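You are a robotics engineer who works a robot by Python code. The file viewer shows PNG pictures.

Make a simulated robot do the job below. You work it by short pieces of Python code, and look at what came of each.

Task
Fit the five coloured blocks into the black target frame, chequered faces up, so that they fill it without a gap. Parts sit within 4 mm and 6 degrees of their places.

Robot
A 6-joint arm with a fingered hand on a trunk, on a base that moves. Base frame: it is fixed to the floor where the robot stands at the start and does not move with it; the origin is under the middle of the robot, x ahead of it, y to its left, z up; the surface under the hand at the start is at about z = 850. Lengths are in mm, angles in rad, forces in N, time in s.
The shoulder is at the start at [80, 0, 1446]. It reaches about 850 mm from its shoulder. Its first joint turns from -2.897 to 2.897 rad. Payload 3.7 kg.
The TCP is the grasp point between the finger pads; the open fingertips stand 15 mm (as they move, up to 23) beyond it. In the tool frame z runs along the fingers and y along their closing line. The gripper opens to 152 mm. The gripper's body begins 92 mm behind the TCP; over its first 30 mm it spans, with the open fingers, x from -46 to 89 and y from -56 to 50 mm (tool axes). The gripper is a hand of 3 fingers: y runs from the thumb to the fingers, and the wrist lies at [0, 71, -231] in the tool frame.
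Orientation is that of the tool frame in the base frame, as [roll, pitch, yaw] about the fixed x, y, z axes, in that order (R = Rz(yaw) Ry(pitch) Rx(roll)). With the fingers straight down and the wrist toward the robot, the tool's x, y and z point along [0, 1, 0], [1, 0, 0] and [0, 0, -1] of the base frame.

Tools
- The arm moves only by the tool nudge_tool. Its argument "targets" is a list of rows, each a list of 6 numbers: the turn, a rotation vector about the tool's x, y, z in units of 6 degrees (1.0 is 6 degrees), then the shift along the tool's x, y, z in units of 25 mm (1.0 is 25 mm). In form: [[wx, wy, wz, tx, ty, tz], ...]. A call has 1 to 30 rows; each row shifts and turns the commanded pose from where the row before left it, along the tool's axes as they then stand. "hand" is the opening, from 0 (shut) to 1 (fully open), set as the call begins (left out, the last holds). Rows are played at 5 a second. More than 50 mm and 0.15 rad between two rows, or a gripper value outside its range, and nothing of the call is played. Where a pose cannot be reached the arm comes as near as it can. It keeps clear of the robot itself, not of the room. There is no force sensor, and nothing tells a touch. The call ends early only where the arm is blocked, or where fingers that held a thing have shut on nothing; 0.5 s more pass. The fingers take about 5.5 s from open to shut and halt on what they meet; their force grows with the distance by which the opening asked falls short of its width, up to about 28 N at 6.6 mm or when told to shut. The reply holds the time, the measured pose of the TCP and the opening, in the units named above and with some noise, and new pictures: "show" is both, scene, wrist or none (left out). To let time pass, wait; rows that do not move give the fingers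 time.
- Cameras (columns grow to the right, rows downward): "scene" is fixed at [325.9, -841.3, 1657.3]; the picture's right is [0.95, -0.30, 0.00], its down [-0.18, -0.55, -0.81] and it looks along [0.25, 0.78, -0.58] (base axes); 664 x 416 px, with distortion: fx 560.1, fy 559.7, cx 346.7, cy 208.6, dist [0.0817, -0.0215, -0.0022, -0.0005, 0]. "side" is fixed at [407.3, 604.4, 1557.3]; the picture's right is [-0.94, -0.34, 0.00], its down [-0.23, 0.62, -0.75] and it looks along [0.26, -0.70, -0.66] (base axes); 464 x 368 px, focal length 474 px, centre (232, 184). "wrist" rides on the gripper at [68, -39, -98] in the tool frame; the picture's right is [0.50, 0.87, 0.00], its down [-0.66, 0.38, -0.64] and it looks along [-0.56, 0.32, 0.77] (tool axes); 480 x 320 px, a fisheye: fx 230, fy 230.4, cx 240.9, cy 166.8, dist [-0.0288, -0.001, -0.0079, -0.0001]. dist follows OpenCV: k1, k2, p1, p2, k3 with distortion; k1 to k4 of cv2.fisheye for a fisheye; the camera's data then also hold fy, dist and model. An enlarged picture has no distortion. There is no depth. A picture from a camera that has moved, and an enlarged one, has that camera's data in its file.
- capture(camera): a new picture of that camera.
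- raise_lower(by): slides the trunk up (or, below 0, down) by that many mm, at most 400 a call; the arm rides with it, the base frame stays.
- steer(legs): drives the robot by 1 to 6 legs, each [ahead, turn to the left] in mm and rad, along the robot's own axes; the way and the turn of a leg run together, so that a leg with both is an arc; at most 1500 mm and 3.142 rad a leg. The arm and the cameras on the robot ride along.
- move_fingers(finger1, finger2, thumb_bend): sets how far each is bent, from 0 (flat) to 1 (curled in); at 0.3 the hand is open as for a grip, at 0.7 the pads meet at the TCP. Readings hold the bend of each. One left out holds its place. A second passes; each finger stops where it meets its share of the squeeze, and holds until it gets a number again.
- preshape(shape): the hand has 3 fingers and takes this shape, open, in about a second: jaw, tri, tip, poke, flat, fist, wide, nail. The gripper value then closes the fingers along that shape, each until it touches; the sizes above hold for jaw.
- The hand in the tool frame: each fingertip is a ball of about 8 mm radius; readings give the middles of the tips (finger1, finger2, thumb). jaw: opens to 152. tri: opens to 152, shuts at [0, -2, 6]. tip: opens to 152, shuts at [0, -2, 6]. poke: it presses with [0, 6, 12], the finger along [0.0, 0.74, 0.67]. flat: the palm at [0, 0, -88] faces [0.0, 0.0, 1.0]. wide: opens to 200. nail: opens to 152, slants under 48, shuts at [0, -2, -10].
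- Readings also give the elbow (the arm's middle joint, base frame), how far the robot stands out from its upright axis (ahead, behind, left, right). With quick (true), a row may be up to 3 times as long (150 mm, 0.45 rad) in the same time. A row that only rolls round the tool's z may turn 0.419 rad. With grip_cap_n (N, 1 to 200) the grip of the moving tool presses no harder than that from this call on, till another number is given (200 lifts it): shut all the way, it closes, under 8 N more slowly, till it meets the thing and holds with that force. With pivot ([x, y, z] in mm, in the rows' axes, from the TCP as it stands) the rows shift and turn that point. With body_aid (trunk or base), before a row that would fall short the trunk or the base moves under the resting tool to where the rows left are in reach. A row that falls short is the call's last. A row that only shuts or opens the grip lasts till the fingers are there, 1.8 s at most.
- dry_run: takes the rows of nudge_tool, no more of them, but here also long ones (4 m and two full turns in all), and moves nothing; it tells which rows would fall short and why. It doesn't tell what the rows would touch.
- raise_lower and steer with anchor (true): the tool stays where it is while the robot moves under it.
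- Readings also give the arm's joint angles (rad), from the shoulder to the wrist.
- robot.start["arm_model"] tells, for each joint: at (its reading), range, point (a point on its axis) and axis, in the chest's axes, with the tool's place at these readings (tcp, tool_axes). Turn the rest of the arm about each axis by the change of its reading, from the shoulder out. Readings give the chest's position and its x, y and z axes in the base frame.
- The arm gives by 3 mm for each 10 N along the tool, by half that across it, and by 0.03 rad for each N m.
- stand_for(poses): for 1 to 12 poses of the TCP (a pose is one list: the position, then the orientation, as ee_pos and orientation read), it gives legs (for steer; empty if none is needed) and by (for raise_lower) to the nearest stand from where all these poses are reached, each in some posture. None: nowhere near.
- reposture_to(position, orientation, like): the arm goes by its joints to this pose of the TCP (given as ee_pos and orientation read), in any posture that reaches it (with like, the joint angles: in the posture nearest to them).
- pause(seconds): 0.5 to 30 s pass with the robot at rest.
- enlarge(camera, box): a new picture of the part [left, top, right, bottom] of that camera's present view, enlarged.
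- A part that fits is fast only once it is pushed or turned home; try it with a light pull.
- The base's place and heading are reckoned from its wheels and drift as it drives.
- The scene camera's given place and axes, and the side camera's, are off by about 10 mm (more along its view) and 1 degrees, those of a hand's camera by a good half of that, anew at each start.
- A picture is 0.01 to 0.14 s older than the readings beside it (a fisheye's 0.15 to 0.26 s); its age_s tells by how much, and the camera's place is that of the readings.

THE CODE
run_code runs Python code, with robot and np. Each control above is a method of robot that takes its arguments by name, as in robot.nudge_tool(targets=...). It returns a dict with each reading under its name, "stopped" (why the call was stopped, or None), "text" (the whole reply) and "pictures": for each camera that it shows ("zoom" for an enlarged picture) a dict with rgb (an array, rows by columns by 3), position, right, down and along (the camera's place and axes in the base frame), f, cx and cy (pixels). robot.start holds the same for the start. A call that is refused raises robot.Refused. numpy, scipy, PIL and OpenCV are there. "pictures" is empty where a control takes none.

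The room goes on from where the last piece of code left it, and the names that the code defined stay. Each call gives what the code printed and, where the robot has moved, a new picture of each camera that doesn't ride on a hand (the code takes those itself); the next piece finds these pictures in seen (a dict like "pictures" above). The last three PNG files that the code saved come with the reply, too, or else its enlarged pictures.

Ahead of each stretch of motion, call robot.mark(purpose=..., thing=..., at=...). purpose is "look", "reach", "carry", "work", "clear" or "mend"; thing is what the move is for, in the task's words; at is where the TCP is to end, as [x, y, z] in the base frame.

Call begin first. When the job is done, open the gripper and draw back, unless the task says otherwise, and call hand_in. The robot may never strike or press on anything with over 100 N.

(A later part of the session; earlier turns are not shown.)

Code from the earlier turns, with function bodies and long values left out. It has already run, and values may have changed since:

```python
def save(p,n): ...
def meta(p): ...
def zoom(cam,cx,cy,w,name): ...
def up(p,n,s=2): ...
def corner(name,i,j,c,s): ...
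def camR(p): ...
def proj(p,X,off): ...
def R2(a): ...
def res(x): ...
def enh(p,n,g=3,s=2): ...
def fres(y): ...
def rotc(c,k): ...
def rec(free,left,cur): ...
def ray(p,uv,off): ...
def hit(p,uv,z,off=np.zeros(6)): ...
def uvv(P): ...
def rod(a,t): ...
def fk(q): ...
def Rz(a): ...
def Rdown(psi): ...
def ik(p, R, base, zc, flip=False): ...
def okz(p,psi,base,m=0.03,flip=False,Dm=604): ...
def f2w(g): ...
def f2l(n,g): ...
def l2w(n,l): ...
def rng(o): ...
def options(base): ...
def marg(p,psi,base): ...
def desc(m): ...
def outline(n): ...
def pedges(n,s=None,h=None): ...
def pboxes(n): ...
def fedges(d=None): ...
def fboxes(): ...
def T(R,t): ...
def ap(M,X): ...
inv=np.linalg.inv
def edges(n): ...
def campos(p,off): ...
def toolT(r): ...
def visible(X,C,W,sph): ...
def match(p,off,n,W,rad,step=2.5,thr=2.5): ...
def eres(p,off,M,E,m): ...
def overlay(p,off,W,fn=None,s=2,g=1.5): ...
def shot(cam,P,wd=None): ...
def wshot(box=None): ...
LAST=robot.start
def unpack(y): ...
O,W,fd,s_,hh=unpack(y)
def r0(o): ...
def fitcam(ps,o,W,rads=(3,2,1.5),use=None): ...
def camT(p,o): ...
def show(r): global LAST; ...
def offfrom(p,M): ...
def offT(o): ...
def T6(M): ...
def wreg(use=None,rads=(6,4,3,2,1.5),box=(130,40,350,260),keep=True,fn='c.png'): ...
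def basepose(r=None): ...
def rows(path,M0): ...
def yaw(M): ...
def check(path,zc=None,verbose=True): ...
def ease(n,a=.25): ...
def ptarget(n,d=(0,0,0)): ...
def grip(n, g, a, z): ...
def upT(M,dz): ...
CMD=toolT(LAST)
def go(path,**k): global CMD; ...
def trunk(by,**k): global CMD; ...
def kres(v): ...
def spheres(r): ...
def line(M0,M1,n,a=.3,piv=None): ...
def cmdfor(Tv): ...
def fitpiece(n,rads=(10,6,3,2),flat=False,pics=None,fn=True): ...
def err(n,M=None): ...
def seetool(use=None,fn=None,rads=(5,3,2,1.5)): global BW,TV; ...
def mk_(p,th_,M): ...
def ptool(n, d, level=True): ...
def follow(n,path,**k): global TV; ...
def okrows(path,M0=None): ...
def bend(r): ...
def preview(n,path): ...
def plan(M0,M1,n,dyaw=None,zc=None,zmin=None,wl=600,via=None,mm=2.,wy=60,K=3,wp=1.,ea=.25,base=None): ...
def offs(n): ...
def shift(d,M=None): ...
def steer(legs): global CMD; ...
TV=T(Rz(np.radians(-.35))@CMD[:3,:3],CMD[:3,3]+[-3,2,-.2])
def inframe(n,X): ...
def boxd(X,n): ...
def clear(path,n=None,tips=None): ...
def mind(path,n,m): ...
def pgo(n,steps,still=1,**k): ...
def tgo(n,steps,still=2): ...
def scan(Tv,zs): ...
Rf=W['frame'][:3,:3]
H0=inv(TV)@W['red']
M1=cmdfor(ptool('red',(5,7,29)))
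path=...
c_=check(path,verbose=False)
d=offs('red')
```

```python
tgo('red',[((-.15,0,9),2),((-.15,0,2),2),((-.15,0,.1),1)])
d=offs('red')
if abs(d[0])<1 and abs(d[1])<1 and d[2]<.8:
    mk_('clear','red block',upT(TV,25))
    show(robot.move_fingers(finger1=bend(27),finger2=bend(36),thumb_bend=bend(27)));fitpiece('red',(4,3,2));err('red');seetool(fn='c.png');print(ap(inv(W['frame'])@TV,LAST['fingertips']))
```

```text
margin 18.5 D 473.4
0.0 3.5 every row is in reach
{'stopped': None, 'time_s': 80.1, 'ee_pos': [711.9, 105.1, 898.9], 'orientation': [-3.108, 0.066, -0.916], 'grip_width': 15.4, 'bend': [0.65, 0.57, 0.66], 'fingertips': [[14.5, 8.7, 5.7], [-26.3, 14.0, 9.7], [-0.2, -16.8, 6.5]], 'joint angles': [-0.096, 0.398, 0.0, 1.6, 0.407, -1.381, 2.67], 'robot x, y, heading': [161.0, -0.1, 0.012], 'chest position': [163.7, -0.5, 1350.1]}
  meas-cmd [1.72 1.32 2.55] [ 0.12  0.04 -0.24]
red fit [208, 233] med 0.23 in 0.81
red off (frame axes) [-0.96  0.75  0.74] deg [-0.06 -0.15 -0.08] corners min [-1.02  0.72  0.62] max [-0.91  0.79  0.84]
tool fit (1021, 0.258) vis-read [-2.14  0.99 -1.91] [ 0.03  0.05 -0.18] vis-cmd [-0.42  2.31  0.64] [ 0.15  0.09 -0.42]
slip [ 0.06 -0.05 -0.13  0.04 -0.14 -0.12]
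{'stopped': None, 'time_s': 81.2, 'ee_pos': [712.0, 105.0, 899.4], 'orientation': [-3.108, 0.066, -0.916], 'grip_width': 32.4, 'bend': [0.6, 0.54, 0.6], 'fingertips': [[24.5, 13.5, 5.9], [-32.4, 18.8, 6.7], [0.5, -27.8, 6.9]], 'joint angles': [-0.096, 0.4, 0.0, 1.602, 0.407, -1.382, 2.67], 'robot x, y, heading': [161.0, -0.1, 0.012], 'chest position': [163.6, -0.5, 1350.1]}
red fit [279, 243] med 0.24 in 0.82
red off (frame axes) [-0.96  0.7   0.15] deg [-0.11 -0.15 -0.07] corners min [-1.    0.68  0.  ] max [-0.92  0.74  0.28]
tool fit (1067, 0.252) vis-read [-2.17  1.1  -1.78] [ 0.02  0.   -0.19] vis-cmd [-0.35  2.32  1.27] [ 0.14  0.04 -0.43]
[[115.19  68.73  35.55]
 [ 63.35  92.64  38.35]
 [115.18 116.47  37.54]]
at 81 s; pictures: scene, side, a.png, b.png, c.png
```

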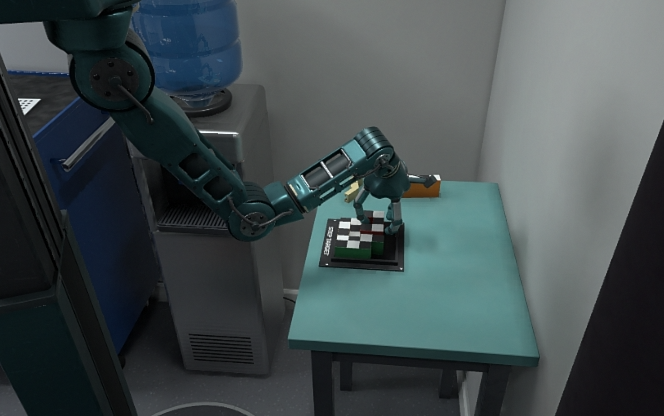

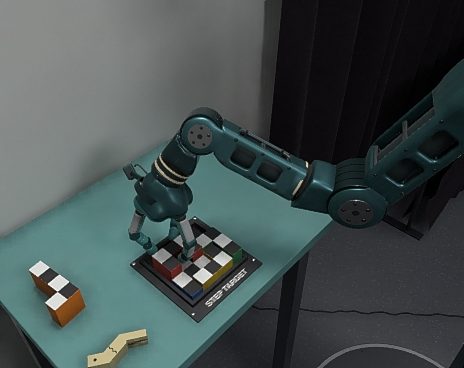

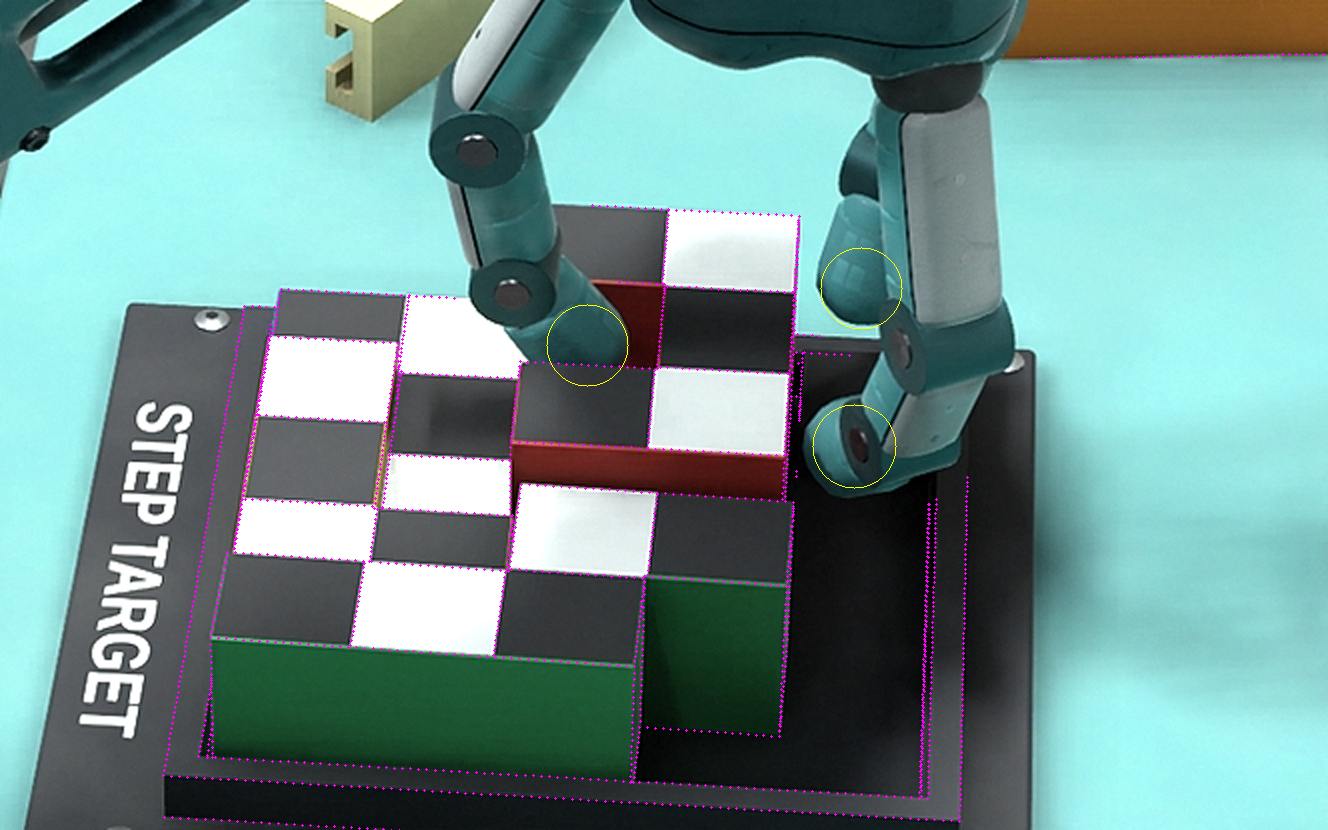

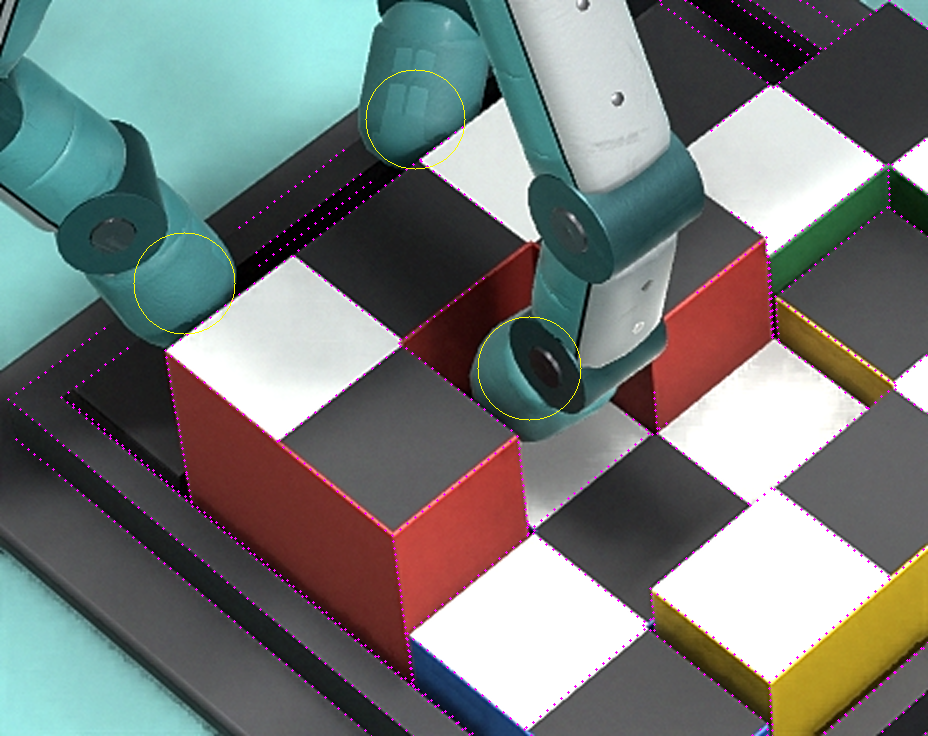

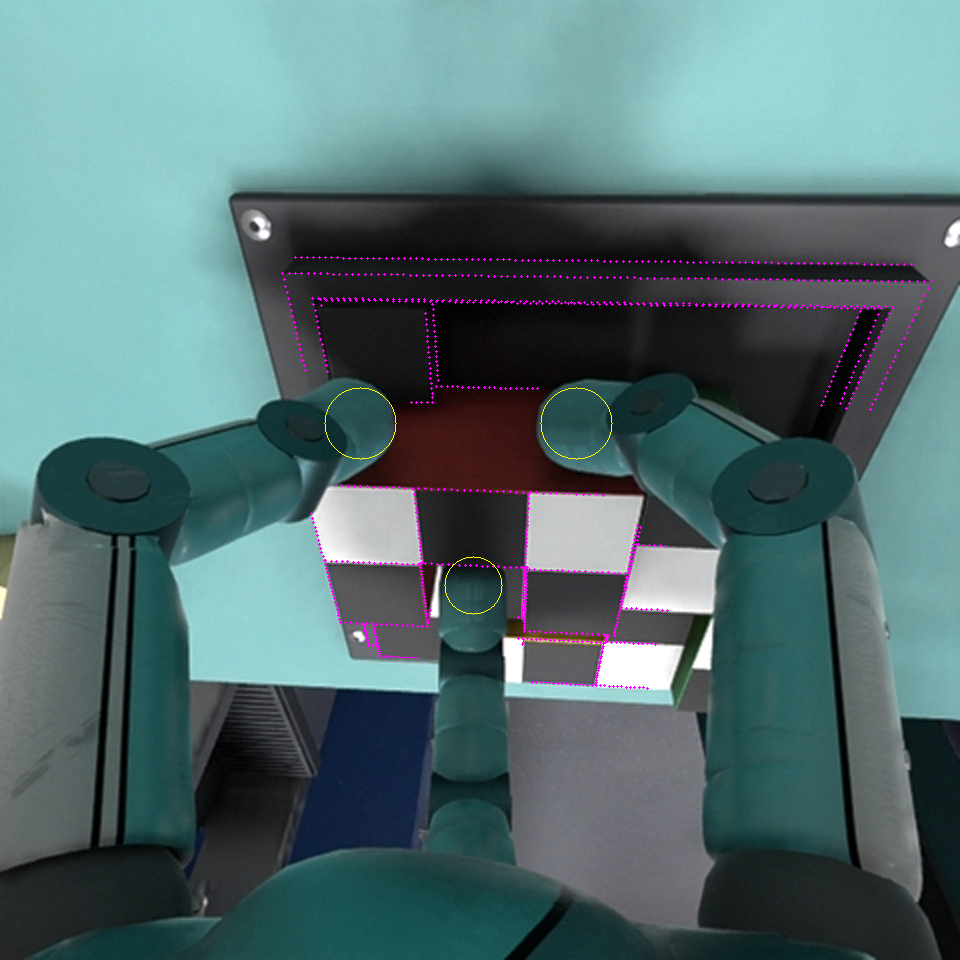

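```python
GO=grip('orange',(114.3,18.3),-40,51.8);Tg=W['orange']@GO
up1=line(CMD,upT(CMD,22),3,a=.01);M1=upT(cmdfor(Tg),24)
path=plan(up1[-1],M1,11,via=[up1[-1][:3,3]+[5,5,22],M1[:3,3]+[-8,-8,14]],mm=1.5,wy=150,wp=2);c_=check(path);clear(up1+path)
if okrows(up1+path) and c_[:,0].min()>0.5:
    go(up1);mk_('reach','orange block',Tg);r=go(path+[path[-1]],hand=50/152)
    seetool(fn='c.png',rads=(8,5,3,2));print('to go',Tg[:3,3]-TV[:3,3],T6(Tg@inv(TV))[3:])
    for n in('blue','yellow','green','red'):fitpiece(n,(3,2),fn=n=='red');err(n)
```

```text
[711. 104. 920.] -142 lean 4.0 [-0.1   0.42  1.66  0.4  -1.45  2.7 ] 463 17.5
[714. 108. 924.] -143 lean 3.7 [-0.11  0.43  1.65  0.39 -1.45  2.71] 464 16.7
[723. 120. 929.] -143 lean 3.3 [-0.14  0.47  1.61  0.36 -1.44  2.73] 472 15.3
[739. 141. 932.] -143 lean 2.8 [-0.18  0.52  1.53  0.32 -1.4   2.77] 487 13.6
[758. 165. 934.] -144 lean 2.2 [-0.23  0.59  1.4   0.29 -1.34  2.79] 508 11.9
[778. 191. 934.] -144 lean 1.7 [-0.28  0.68  1.25  0.25 -1.26  2.82] 533 10.4
[797. 216. 933.] -144 lean 1.2 [-0.32  0.77  1.06  0.22 -1.16  2.84] 557 9.3
[813. 237. 931.] -145 lean 0.7 [-0.35  0.87  0.85  0.2  -1.04  2.85] 579 8.5
[823. 250. 927.] -145 lean 0.2 [-0.37  0.95  0.66  0.18 -0.94  2.86] 594 8.2
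[827. 254. 925.] -145 lean 0.1 [-0.38  1.    0.56  0.18 -0.88  2.86] 599 8.2
[827. 255. 924.] -146 lean 0.1 [-0.38  1.01  0.53  0.18 -0.86  2.86] 601 8.2
r3 r5 r9 r10 r13 r17 r21 r37 o38 o19 o15 o12 o11 o11
0.011 32.8 every row is in reach
{'stopped': None, 'time_s': 82.1, 'ee_pos': [711.6, 103.2, 919.9], 'orientation': [-3.107, 0.063, -0.915], 'grip_width': 32.4, 'bend': [0.6, 0.55, 0.6], 'fingertips': [[24.5, 13.5, 5.9], [-31.9, 19.4, 6.9], [-0.2, -27.8, 5.2]], 'joint angles': [-0.091, 0.417, 0.0, 1.656, 0.405, -1.449, 2.695], 'robot x, y, heading': [161.0, -0.1, 0.012], 'chest position': [163.6, -0.5, 1350.1]}
  meas-cmd [ 1.42 -0.58  1.55] [ 0.02 -0.11 -0.19]
{'stopped': None, 'time_s': 85.0, 'ee_pos': [829.7, 255.0, 925.3], 'orientation': [-3.141, -0.001, -0.968], 'grip_width': 50.0, 'bend': [0.57, 0.57, 0.57], 'fingertips': [[29.2, 15.8, 5.6], [-28.8, 16.8, 5.8], [1.0, -32.7, 5.7]], 'joint angles': [-0.375, 1.026, 0.0, 0.499, 0.182, -0.848, 2.854], 'robot x, y, heading': [161.0, -0.1, 0.012], 'chest position': [163.8, -0.3, 1350.1]}
  meas-cmd [2.46 0.25 1.65] [ 0.12 -0.06  0.04]
tool fit (1151, 0.248) vis-read [-1.05  1.08 -0.3 ] [ 0.46 -0.13 -0.31] vis-cmd [1.41 1.33 1.35] [ 0.58 -0.18 -0.27]
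to go [ -1.76   0.99 -24.08] [-0.44  0.19 -0.16]
blue fit [98, 203] med 0.13 in 0.92
blue off (frame axes) [-0.22  0.54  0.06] deg [-0.05 -0.03 -0.01] corners min [-0.23  0.53  0.01] max [-0.21  0.54  0.1 ]
yellow fit [164, 237] med 0.21 in 0.85
yellow off (frame axes) [0.45 0.14 0.08] deg [-0.03  0.25  0.  ] corners min [ 0.45  0.14 -0.06] max [0.45 0.14 0.17]
green fit [372, 260] med 0.27 in 0.79
green off (frame axes) [ 0.51 -0.29 -0.01] deg [ 0.27  0.06 -1.1 ] corners min [ 0.07 -1.23 -0.15] max [1.05 0.76 0.12]
red fit [321, 344] med 0.23 in 0.82
red off (frame axes) [-0.82  0.77  0.1 ] deg [-0.05 -0.38 -0.05] corners min [-0.85  0.75 -0.12] max [-0.79  0.79  0.28]
at 85 s; pictures: scene, side, c.png, a.png, b.png
```

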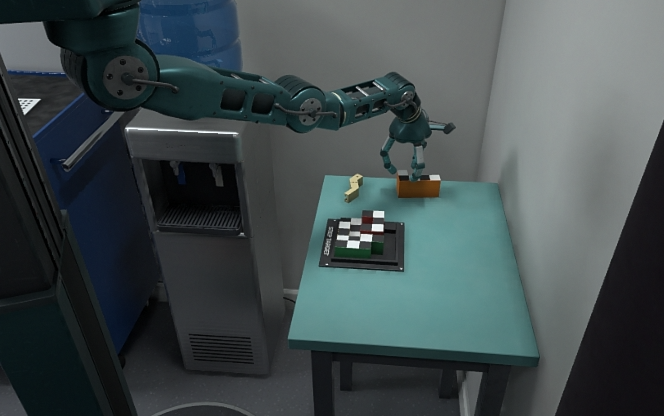

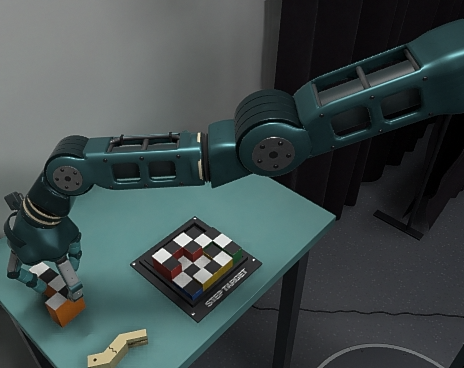

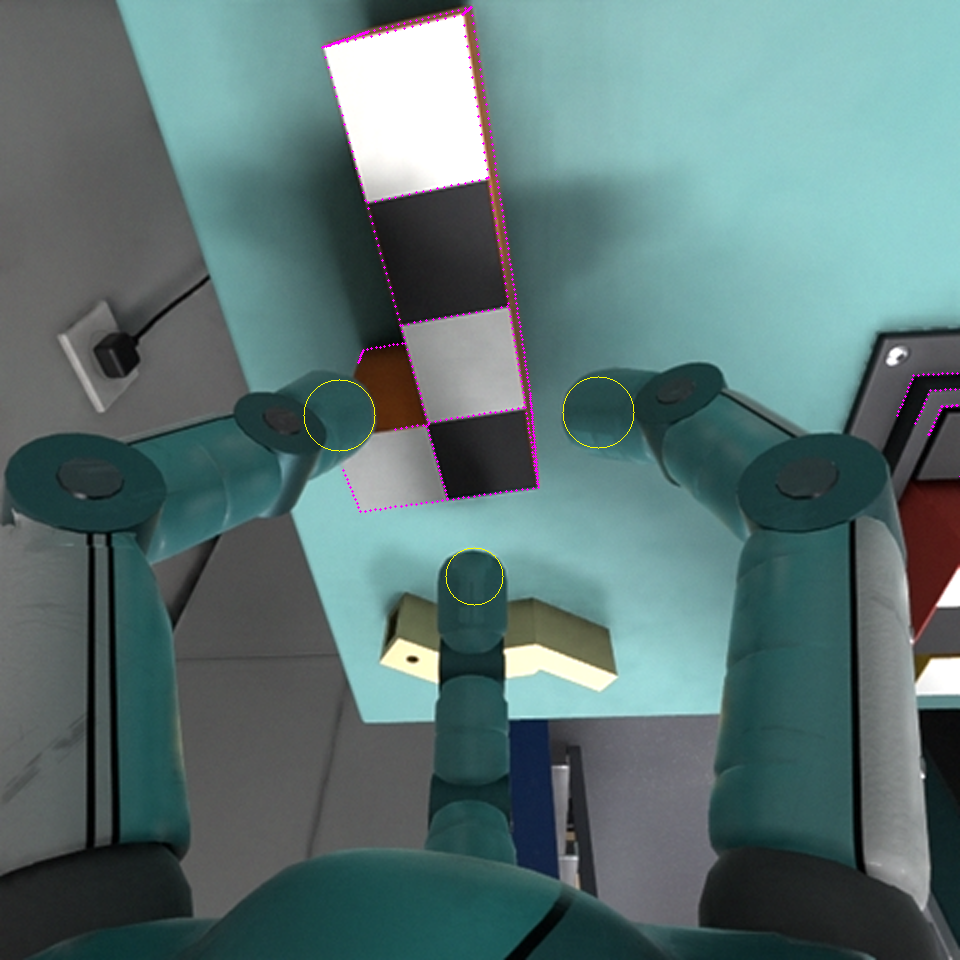

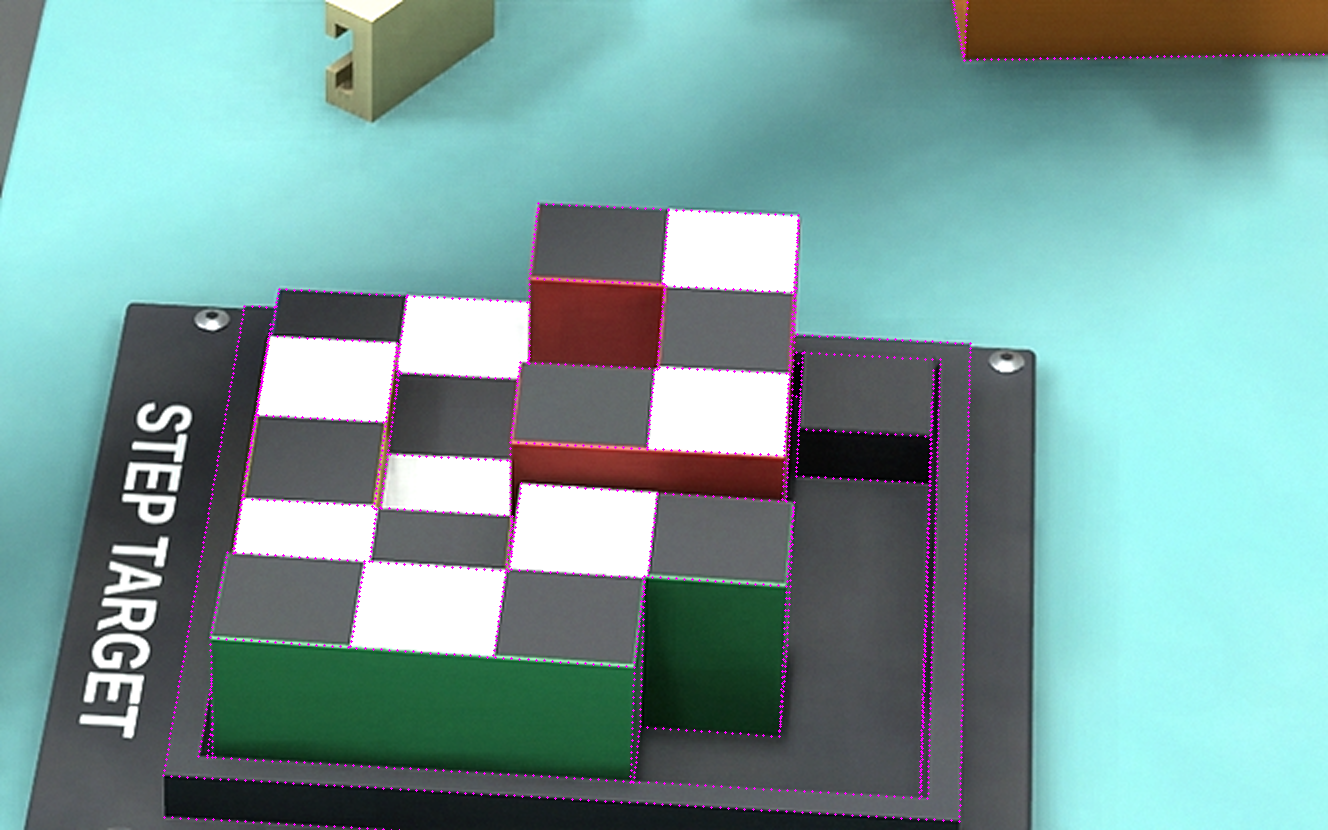

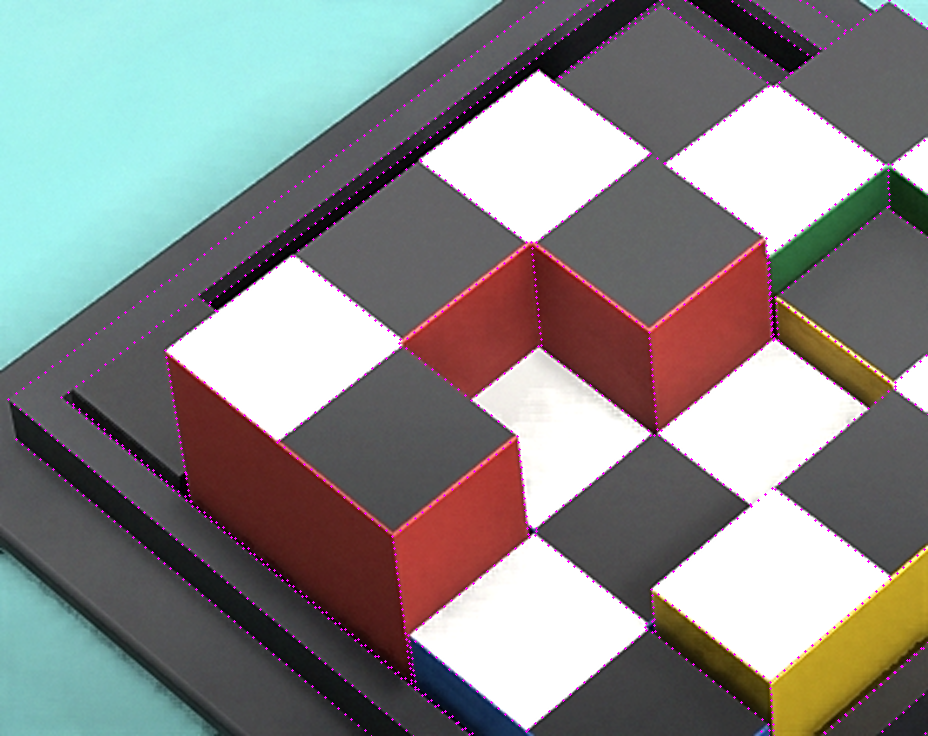

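```python
M1=cmdfor(Tg);path=line(CMD,M1,5)+[M1]*2;check([M1])
if okrows(path):
    go(path);seetool();t=inframe('orange',[0,0,0]);print('tcp',t,T6(Tg@inv(TV))[3:])
    if np.abs(t-[114.3,18.3,51.8])[:2].max()<2.3 and 51<t[2]<53:
        W0=W['orange'].copy();go([CMD],hand=0.0)
        fitpiece('orange',(8,5,3,2));seetool(fn='c.png');print(inframe('orange',LAST['fingertips']));print(T6(inv(W0)@W['orange']))
```

```text
[825. 256. 900.] -146 lean 0.6 [-0.38  1.1   0.24  0.2  -0.66  2.82] 608 10.6
0.002 6.6 would fall short: row 5 (row 5: the arm is stretched; short by 4.0 mm and 0.0 rad; the last pose is in reach with the trunk moved by -50.0 mm; with body_aid the robot looks for a place from which the rows are in reach)
at 85 s; pictures: scene, side
```

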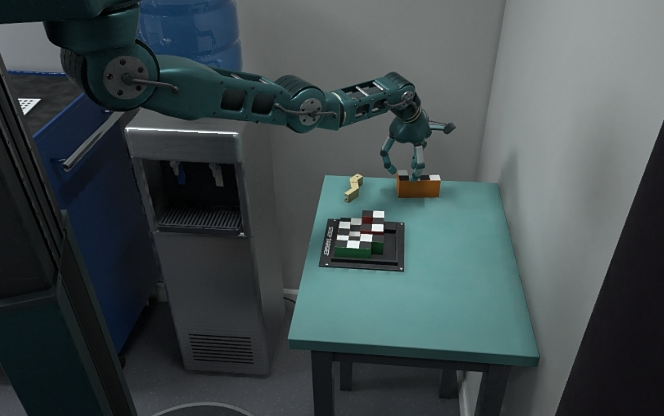

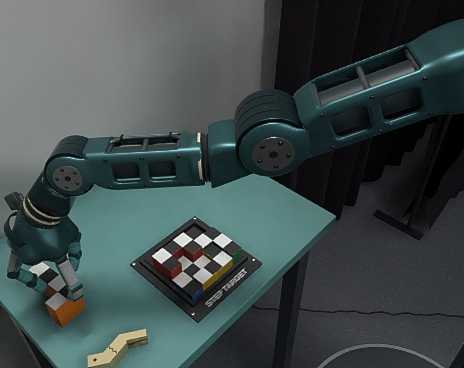

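```python
trunk(-24);seetool();t=inframe('orange',[0,0,0]);print('tcp',t,T6(Tg@inv(TV))[3:])
def good(t): return np.abs(t-[114.3,18.3,51.8])[:2].max()<2.0 and 51<t[2]<52.8
if not good(t):
    M1=CMD.copy();M1[:3,3]+=Tg[:3,3]-TV[:3,3]
    if okrows([M1]*3):go([M1]*3);seetool();t=inframe('orange',[0,0,0]);print('tcp',t)
if good(t):
    W0=W['orange'].copy();go([CMD],hand=0.0)
    fitpiece('orange',(8,5,3,2));seetool(fn='c.png');print(inframe('orange',LAST['fingertips']));print(T6(inv(W0)@W['orange']))
```

```text
{'stopped': None, 'time_s': 86.0, 'ee_pos': [829.6, 255.6, 903.1], 'orientation': [-3.141, -0.001, -0.969], 'grip_width': 50.0, 'bend': [0.57, 0.57, 0.57], 'fingertips': [[29.2, 15.8, 5.6], [-28.8, 16.8, 5.8], [1.0, -32.7, 5.7]], 'joint angles': [-0.375, 1.025, 0.0, 0.508, 0.182, -0.853, 2.855], 'robot x, y, heading': [161.0, -0.1, 0.012], 'chest position': [164.4, 0.1, 1327.8]}
  meas-cmd [2.36 0.85 3.45] [ 0.12 -0.06 -0.01]
tool fit (1145, 0.25) vis-read [-0.29  0.21 -2.46] [ 0.08  0.2  -0.22] vis-cmd [2.07 1.06 0.99] [ 0.2   0.14 -0.23]
tcp [114.85  20.97  51.52] [-0.05 -0.13 -0.19]
0.0 2.7 every row is in reach
{'stopped': None, 'time_s': 86.6, 'ee_pos': [825.9, 257.5, 903.6], 'orientation': [-3.141, -0.001, -0.968], 'grip_width': 50.0, 'bend': [0.57, 0.57, 0.57], 'fingertips': [[29.2, 15.8, 5.6], [-28.8, 16.8, 5.8], [1.0, -32.7, 5.7]], 'joint angles': [-0.38, 1.0, 0.0, 0.564, 0.173, -0.883, 2.868], 'robot x, y, heading': [161.0, -0.1, 0.012], 'chest position': [164.5, 0.2, 1327.8]}
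  meas-cmd [1.08 1.48 3.67] [ 0.12 -0.06  0.04]
tool fit (1140, 0.244) vis-read [ 0.05 -0.52 -2.19] [ 0.15  0.16 -0.27] vis-cmd [1.12 0.96 1.49] [ 0.27  0.11 -0.23]
tcp [114.65  17.42  52.29]
{'stopped': None, 'time_s': 88.0, 'ee_pos': [826.6, 256.6, 902.0], 'orientation': [3.14, -0.001, -0.968], 'grip_width': 30.1, 'bend': [0.63, 0.62, 0.63], 'fingertips': [[18.4, 11.7, 3.9], [-21.5, 11.7, 5.3], [-0.7, -21.0, 5.9]], 'joint angles': [-0.379, 1.0, 0.0, 0.562, 0.173, -0.881, 2.868], 'robot x, y, heading': [161.0, -0.1, 0.012], 'chest position': [164.3, -0.7, 1326.5]}
  meas-cmd [1.78 0.58 2.07] [0.05 0.05 0.04]
orange fit [316, 159] med 0.23 in 0.94
tool fit (1083, 0.246) vis-read [-0.87  0.55 -0.41] [ 0.06 -0.04 -0.3 ] vis-cmd [0.9  1.13 1.66] [ 0.11  0.01 -0.25]
[[134.88  24.52  48.18]
 [108.81  -5.69  46.76]
 [ 97.64  31.42  46.33]]
[-0.97 -1.05  0.47 -0.23  0.2   0.96]
at 88 s; pictures: scene, side, a.png, b.png, c.png
```

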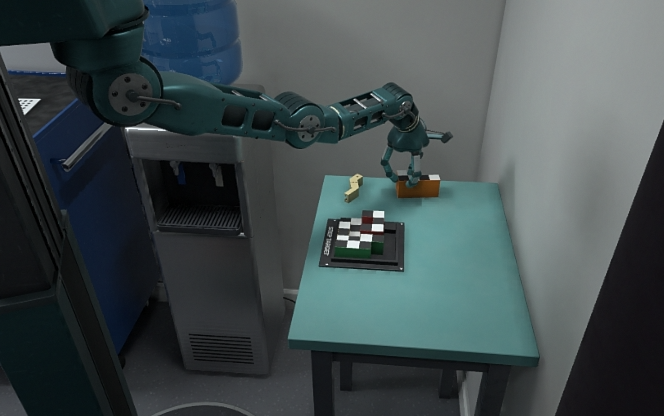

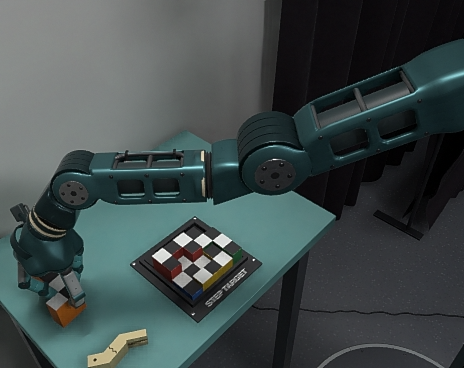

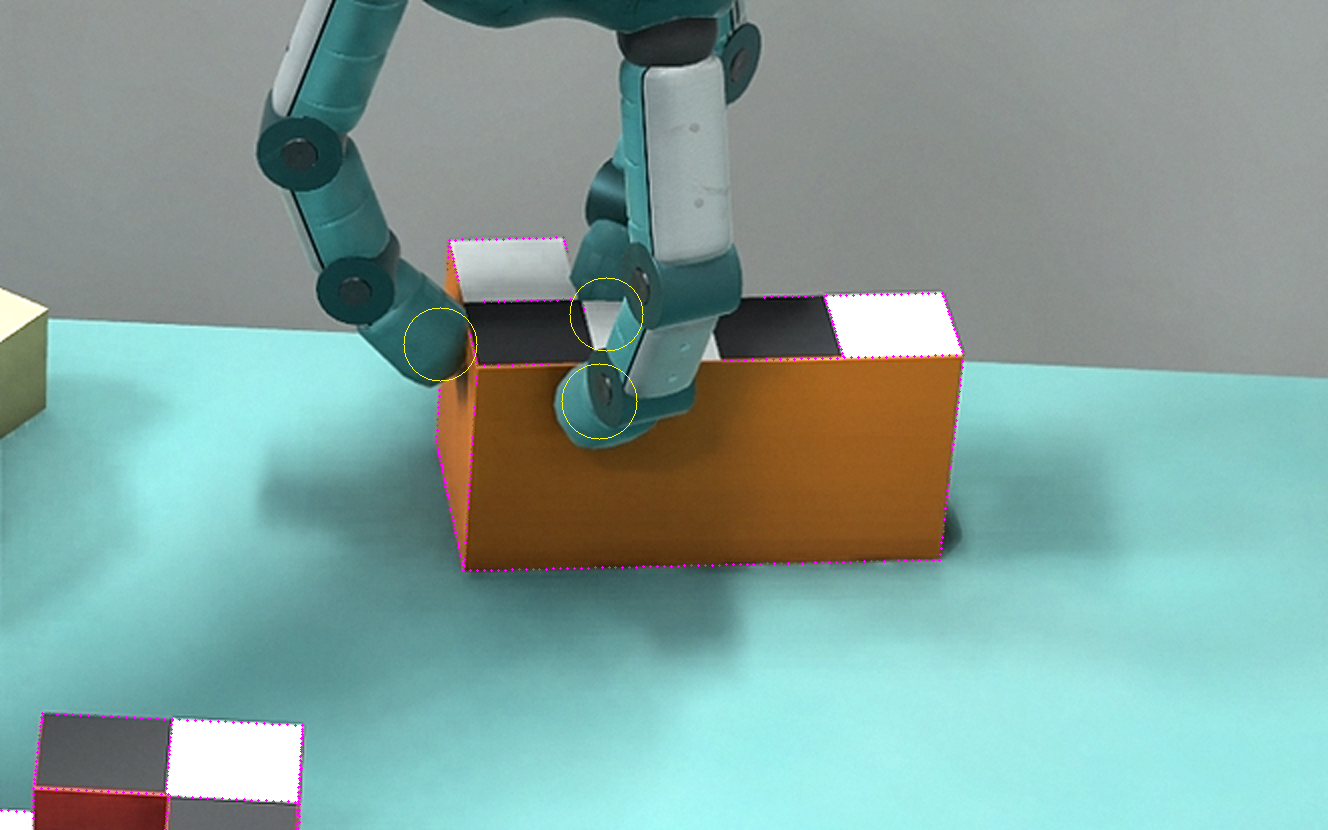

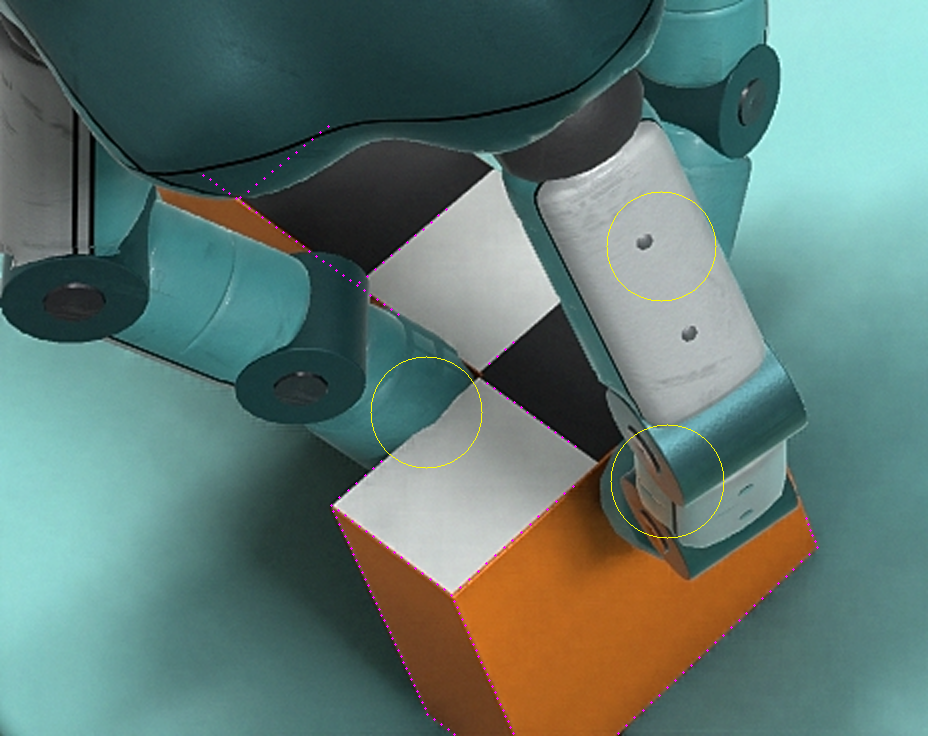

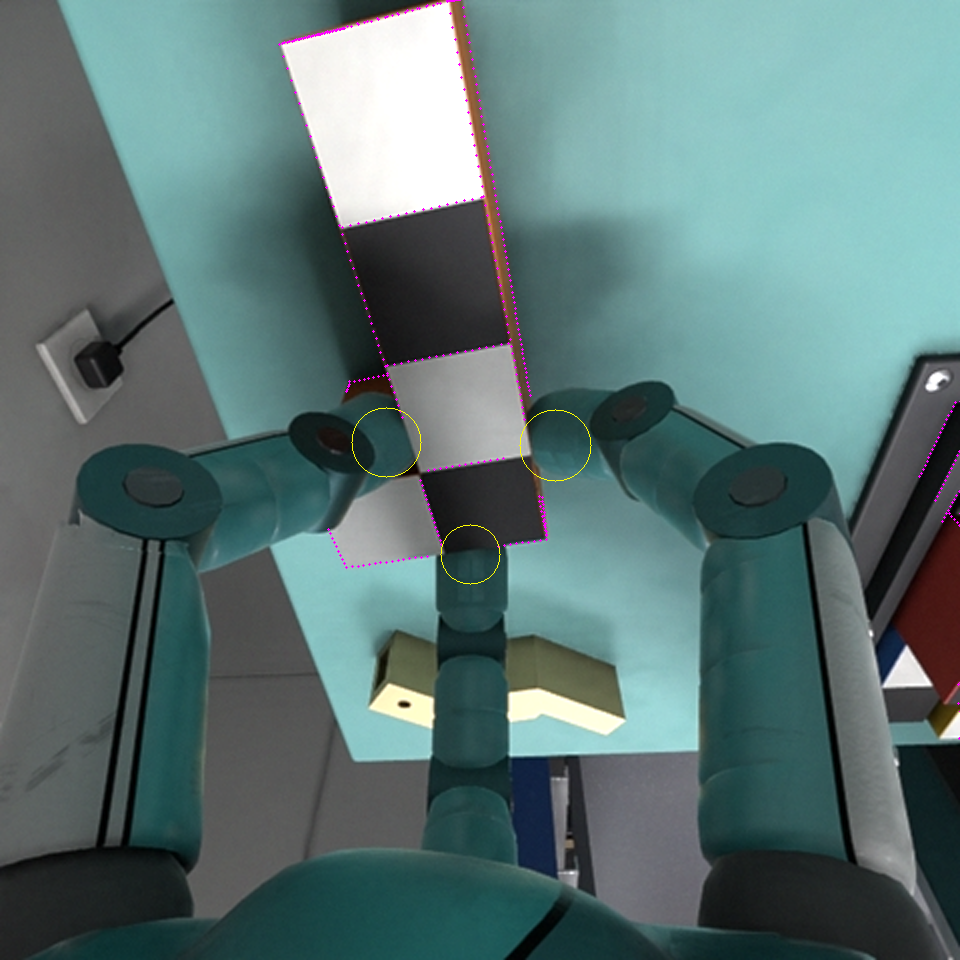

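```python
mk_('carry','orange block',ptool('orange',(0,0,0)))
up1=line(CMD,upT(CMD,15),3,a=.01);follow('orange',up1+[up1[-1]]*2);print(inframe('orange',LAST['fingertips']))
```

```text
{'stopped': None, 'time_s': 89.1, 'ee_pos': [827.4, 256.0, 917.2], 'orientation': [3.14, -0.001, -0.968], 'grip_width': 29.9, 'bend': [0.63, 0.62, 0.63], 'fingertips': [[18.4, 11.7, 3.9], [-18.9, 12.0, 4.9], [-0.7, -21.0, 5.9]], 'joint angles': [-0.379, 0.991, 0.0, 0.635, 0.164, -0.946, 2.882], 'robot x, y, heading': [161.0, -0.1, 0.012], 'chest position': [164.1, -0.7, 1326.5]}
  meas-cmd [ 2.58 -0.02  2.27] [0.05 0.05 0.04]
orange fit [309, 163] med 0.22 in 0.94
orange off (frame axes) [ 63.81 237.67   9.8 ] deg [ -0.63  -0.02 -82.24] corners min [  5.3  168.93   9.31] max [128.79 308.37  10.25]
tool fit (1082, 0.247) vis-read [-1.46  1.13 -1.62] [ 0.17  0.08 -0.19] vis-cmd [1.12 1.12 0.65] [ 0.22  0.12 -0.15]
slip [ 0.27 -0.03  0.76 -0.24  0.09  0.02]
[[135.06  24.18  47.43]
 [110.9   -4.25  46.47]
 [ 97.81  31.1   45.75]]
at 89 s; pictures: scene, side, a.png, b.png, c.png
```

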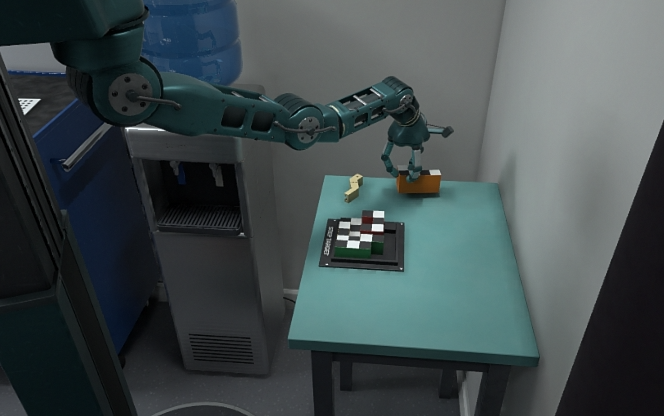

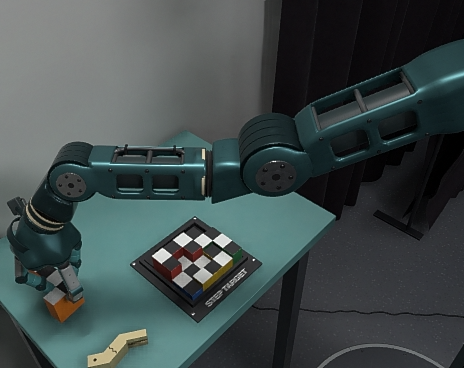

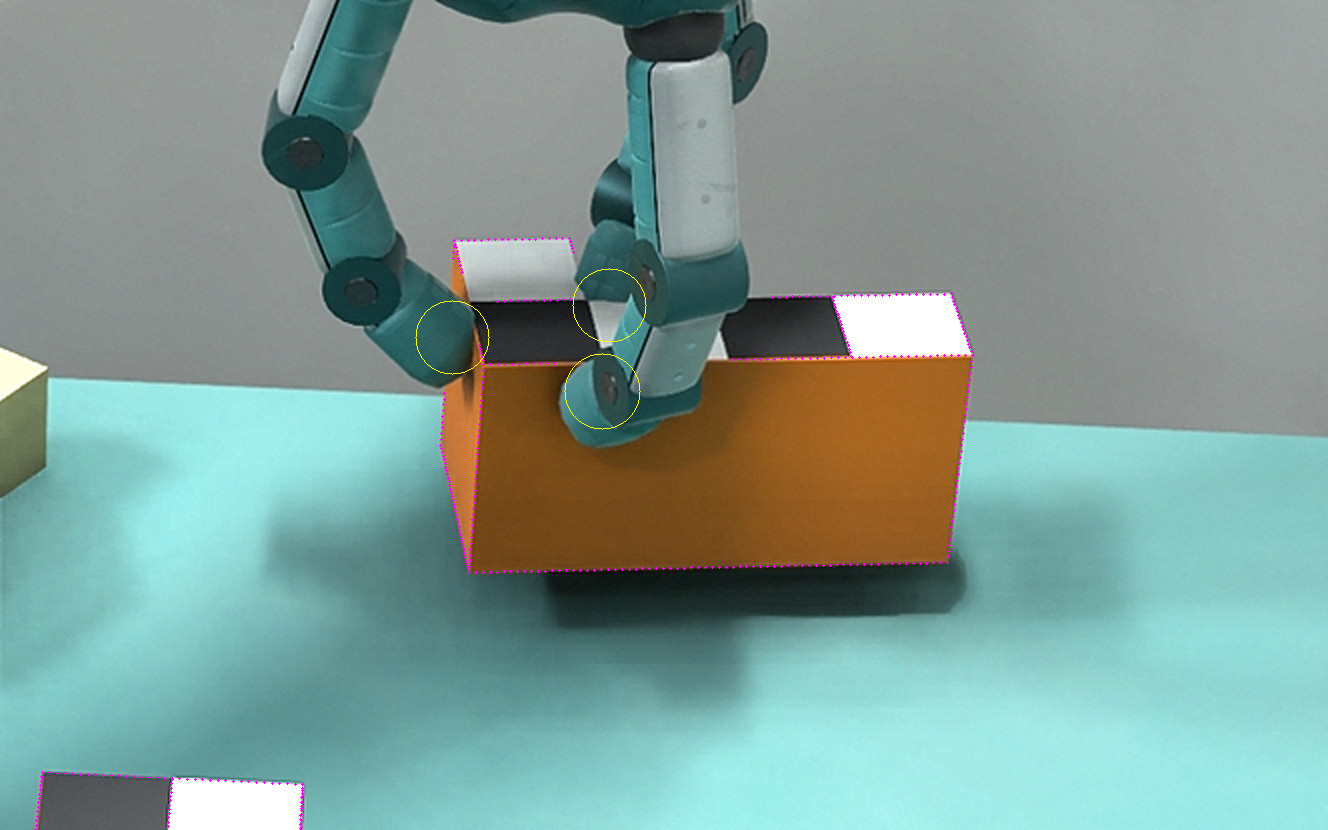

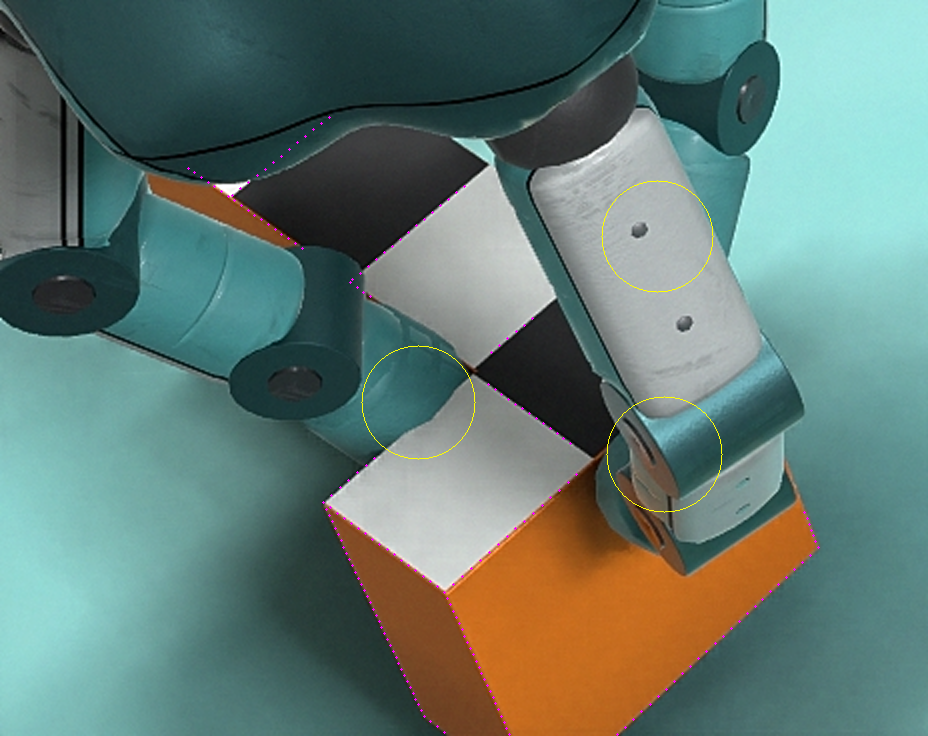

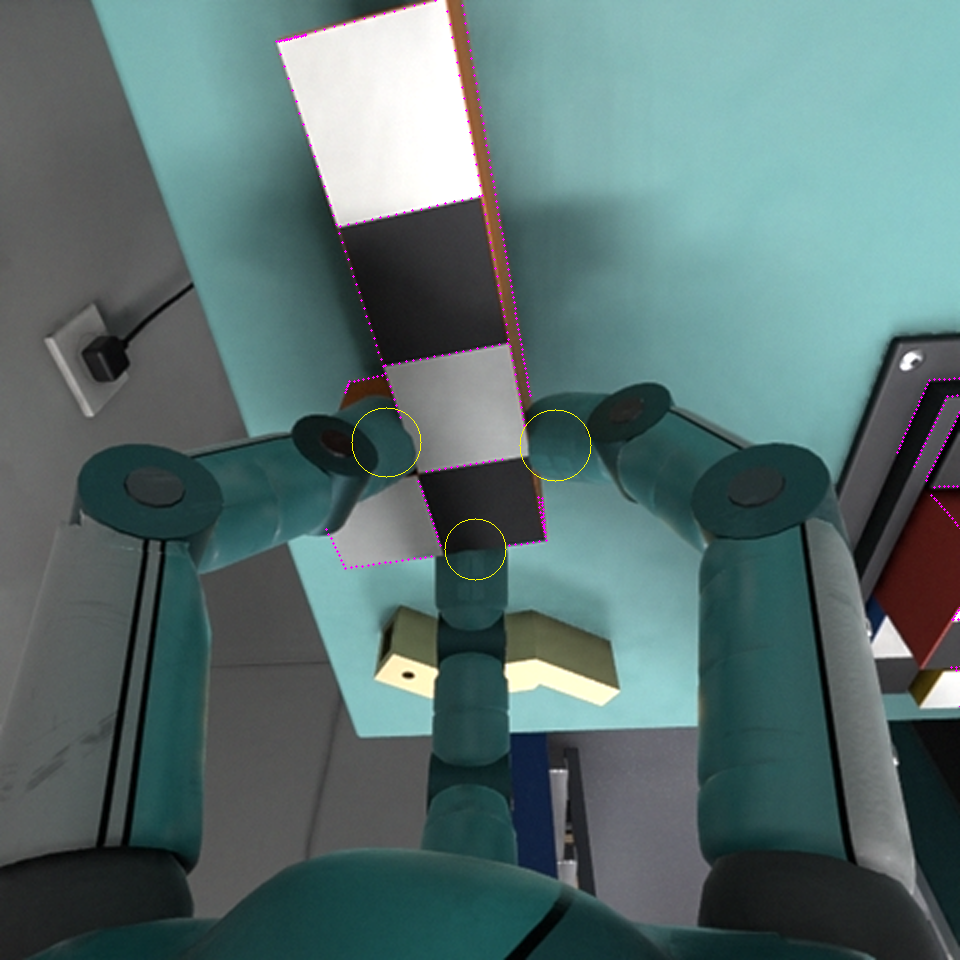

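```python
HOLD=inv(TV)@W['orange'];trunk(138);TV=upT(TV,138);W['orange']=TV@HOLD
M1=cmdfor(ptool('orange',(7,-7,18)))
path=plan(CMD,M1,18,via=[CMD[:3,3]+[-20,-70,-30],M1[:3,3]+Rf@[45,0,35],M1[:3,3]+Rf@[14,-12,14]],mm=1.5,wy=100,wp=2);c_=check(path);clear(path,'orange')
if okrows(path) and mind(path,'orange','green')>6 and mind(path,'orange','red')>6 and mind(path,'orange','frame')>6:
    follow('orange',path+[path[-1]]*2);print(inframe('orange',LAST['fingertips']))
```

```text
{'stopped': None, 'time_s': 91.5, 'ee_pos': [827.8, 257.0, 1054.2], 'orientation': [-3.141, -0.001, -0.968], 'grip_width': 29.9, 'bend': [0.63, 0.62, 0.63], 'fingertips': [[18.4, 11.7, 3.9], [-18.9, 12.0, 4.9], [-0.7, -21.0, 5.9]], 'joint angles': [-0.379, 0.995, 0.0, 0.625, 0.166, -0.939, 2.88], 'robot x, y, heading': [161.0, -0.1, 0.012], 'chest position': [162.5, -1.0, 1464.4]}
  meas-cmd [2.98 0.98 1.27] [ 0.12 -0.06  0.04]
[ 824.  254. 1052.] -145 lean 0.1 [-0.38  0.98  0.65  0.18 -0.95  2.86] 594 8.0
[ 822.  246. 1049.] -143 lean 0.1 [-0.36  0.95  0.7   0.21 -0.98  2.81] 591 11.2
[ 818.  232. 1043.] -139 lean 0.1 [-0.33  0.9   0.77  0.27 -1.03  2.72] 586 16.4
[ 810.  210. 1034.] -135 lean 0.1 [-0.29  0.84  0.87  0.35 -1.1   2.59] 578 23.6
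[ 799.  180. 1022.] -129 lean 0.0 [-0.23  0.77  0.96  0.44 -1.18  2.43] 569 32.6
[ 787.  149. 1009.] -123 lean 0.0 [-0.16  0.72  1.03  0.52 -1.27  2.28] 561 41.5
[774. 119. 997.] -117 lean 0.1 [-0.1   0.67  1.07  0.59 -1.35  2.13] 557 37.6
[761.  91. 984.] -110 lean 0.1 [-0.04  0.64  1.08  0.64 -1.43  1.98] 554 32.9
[749.  67. 973.] -104 lean 0.2 [ 0.02  0.61  1.08  0.68 -1.51  1.84] 555 28.5
[737.  47. 962.] -98 lean 0.2 [ 0.06  0.6   1.07  0.7  -1.58  1.71] 556 24.4
[727.  33. 953.] -92 lean 0.3 [ 0.09  0.59  1.04  0.7  -1.65  1.58] 559 20.6
[717.  23. 944.] -86 lean 0.3 [ 0.11  0.59  1.01  0.7  -1.71  1.46] 563 17.3
[709.  17. 937.] -80 lean 0.4 [ 0.12  0.59  0.98  0.69 -1.76  1.35] 566 14.4
[703.  16. 931.] -74 lean 0.4 [ 0.12  0.6   0.94  0.66 -1.8   1.25] 570 12.0
[699.  18. 927.] -69 lean 0.5 [ 0.11  0.61  0.91  0.64 -1.82  1.17] 574 10.5
[697.  20. 925.] -66 lean 0.5 [ 0.11  0.62  0.88  0.63 -1.84  1.12] 576 9.6
[696.  22. 923.] -64 lean 0.5 [ 0.1   0.63  0.86  0.62 -1.85  1.09] 578 9.1
[696.  22. 923.] -63 lean 0.5 [ 0.1   0.63  0.86  0.61 -1.85  1.08] 579 9.0
t151 t148 t142 r123 r96 r76 r54 r39 r27 r15 g12 g4 g0 g3 g6 g7 g7 g7
0.106 35.8 every row is in reach
at 92 s; pictures: scene, side
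```

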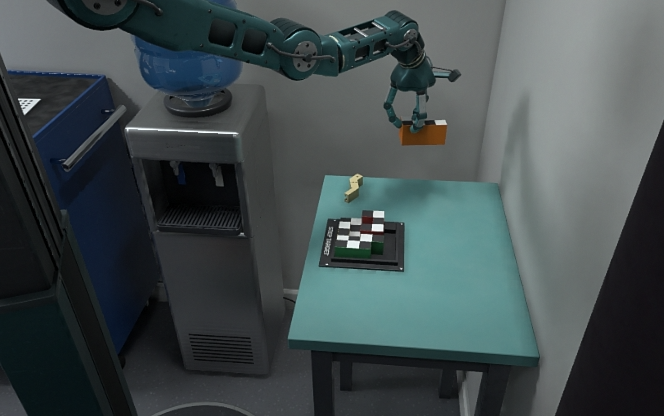

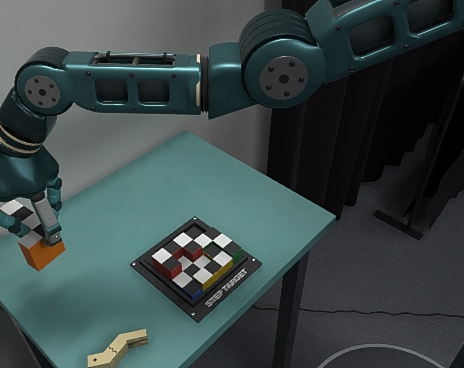

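```python
fitpiece('orange',fn=False);seetool();print('slip',T6(inv(HOLD)@inv(TV)@W['orange']))
M1=cmdfor(ptool('orange',(7,-7,18)))
path=plan(CMD,M1,19,via=[CMD[:3,3]+[-20,-70,-30],M1[:3,3]+Rf@[55,-10,35],M1[:3,3]+Rf@[24,-30,16]],mm=1.5,wy=100,wp=2);c_=check(path,verbose=False);print(c_.T.round(0));clear(path,'orange')
if okrows(path) and mind(path,'orange','green')>6 and mind(path,'orange','red')>6 and mind(path,'orange','frame')>6:
    follow('orange',path+[path[-1]]*2);print(inframe('orange',LAST['fingertips']))
```

```text
orange fit [315, 182] med 0.24 in 0.96
tool fit (1634, 0.254) vis-read [-1.22  0.33 -1.34] [ 0.02  0.31 -0.18] vis-cmd [ 1.76  1.31 -0.07] [ 0.14  0.25 -0.14]
slip [ 0.07  0.05 -0.01  0.14 -0.08  0.03]
[[  8.  11.  16.  22.  30.  39.  39.  35.  30.  26.  22.  19.  16.  13.  11.  10.   9.   9.   9.]
 [594. 592. 587. 580. 571. 564. 558. 556. 556. 557. 559. 562. 565. 568. 571. 574. 576. 577. 578.]]
t151 t148 t143 r127 r103 r83 r63 r46 r35 r25 g21 g13 g10 g7 g10 g10 g9 g7 g7
0.101 35.2 every row is in reach
{'stopped': None, 'time_s': 96.2, 'ee_pos': [698.6, 21.9, 925.6], 'orientation': [-3.131, -0.007, 0.46], 'grip_width': 29.4, 'bend': [0.63, 0.62, 0.63], 'fingertips': [[18.9, 11.6, 5.5], [-18.9, 12.0, 4.9], [-0.7, -21.0, 5.9]], 'joint angles': [0.103, 0.63, 0.0, 0.869, 0.62, -1.857, 1.086], 'robot x, y, heading': [161.0, -0.1, 0.012], 'chest position': [162.5, -1.2, 1464.4]}
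  meas-cmd [ 3.27 -0.03  2.02] [ 0.18 -0.1  -0.33]
orange fit [193, 284] med 0.25 in 0.85
orange off (frame axes) [ 5.42 -6.81 18.26] deg [ 0.05  0.62 -0.18] corners min [ 5.28 -6.86 18.03] max [ 5.6 -6.7 18.6]
tool fit (1069, 0.441) vis-read [-1.9   1.65  2.21] [-0.22 -1.91  0.27] vis-cmd [1.36 1.62 4.23] [-0.04 -2.02 -0.06]
slip [-1.    3.15 -4.42  2.57  0.96 -0.26]
[[136.02  24.8   50.99]
 [111.75  -4.17  50.02]
 [ 98.55  31.14  49.23]]
at 96 s; pictures: scene, side, a.png, b.png, c.png
```

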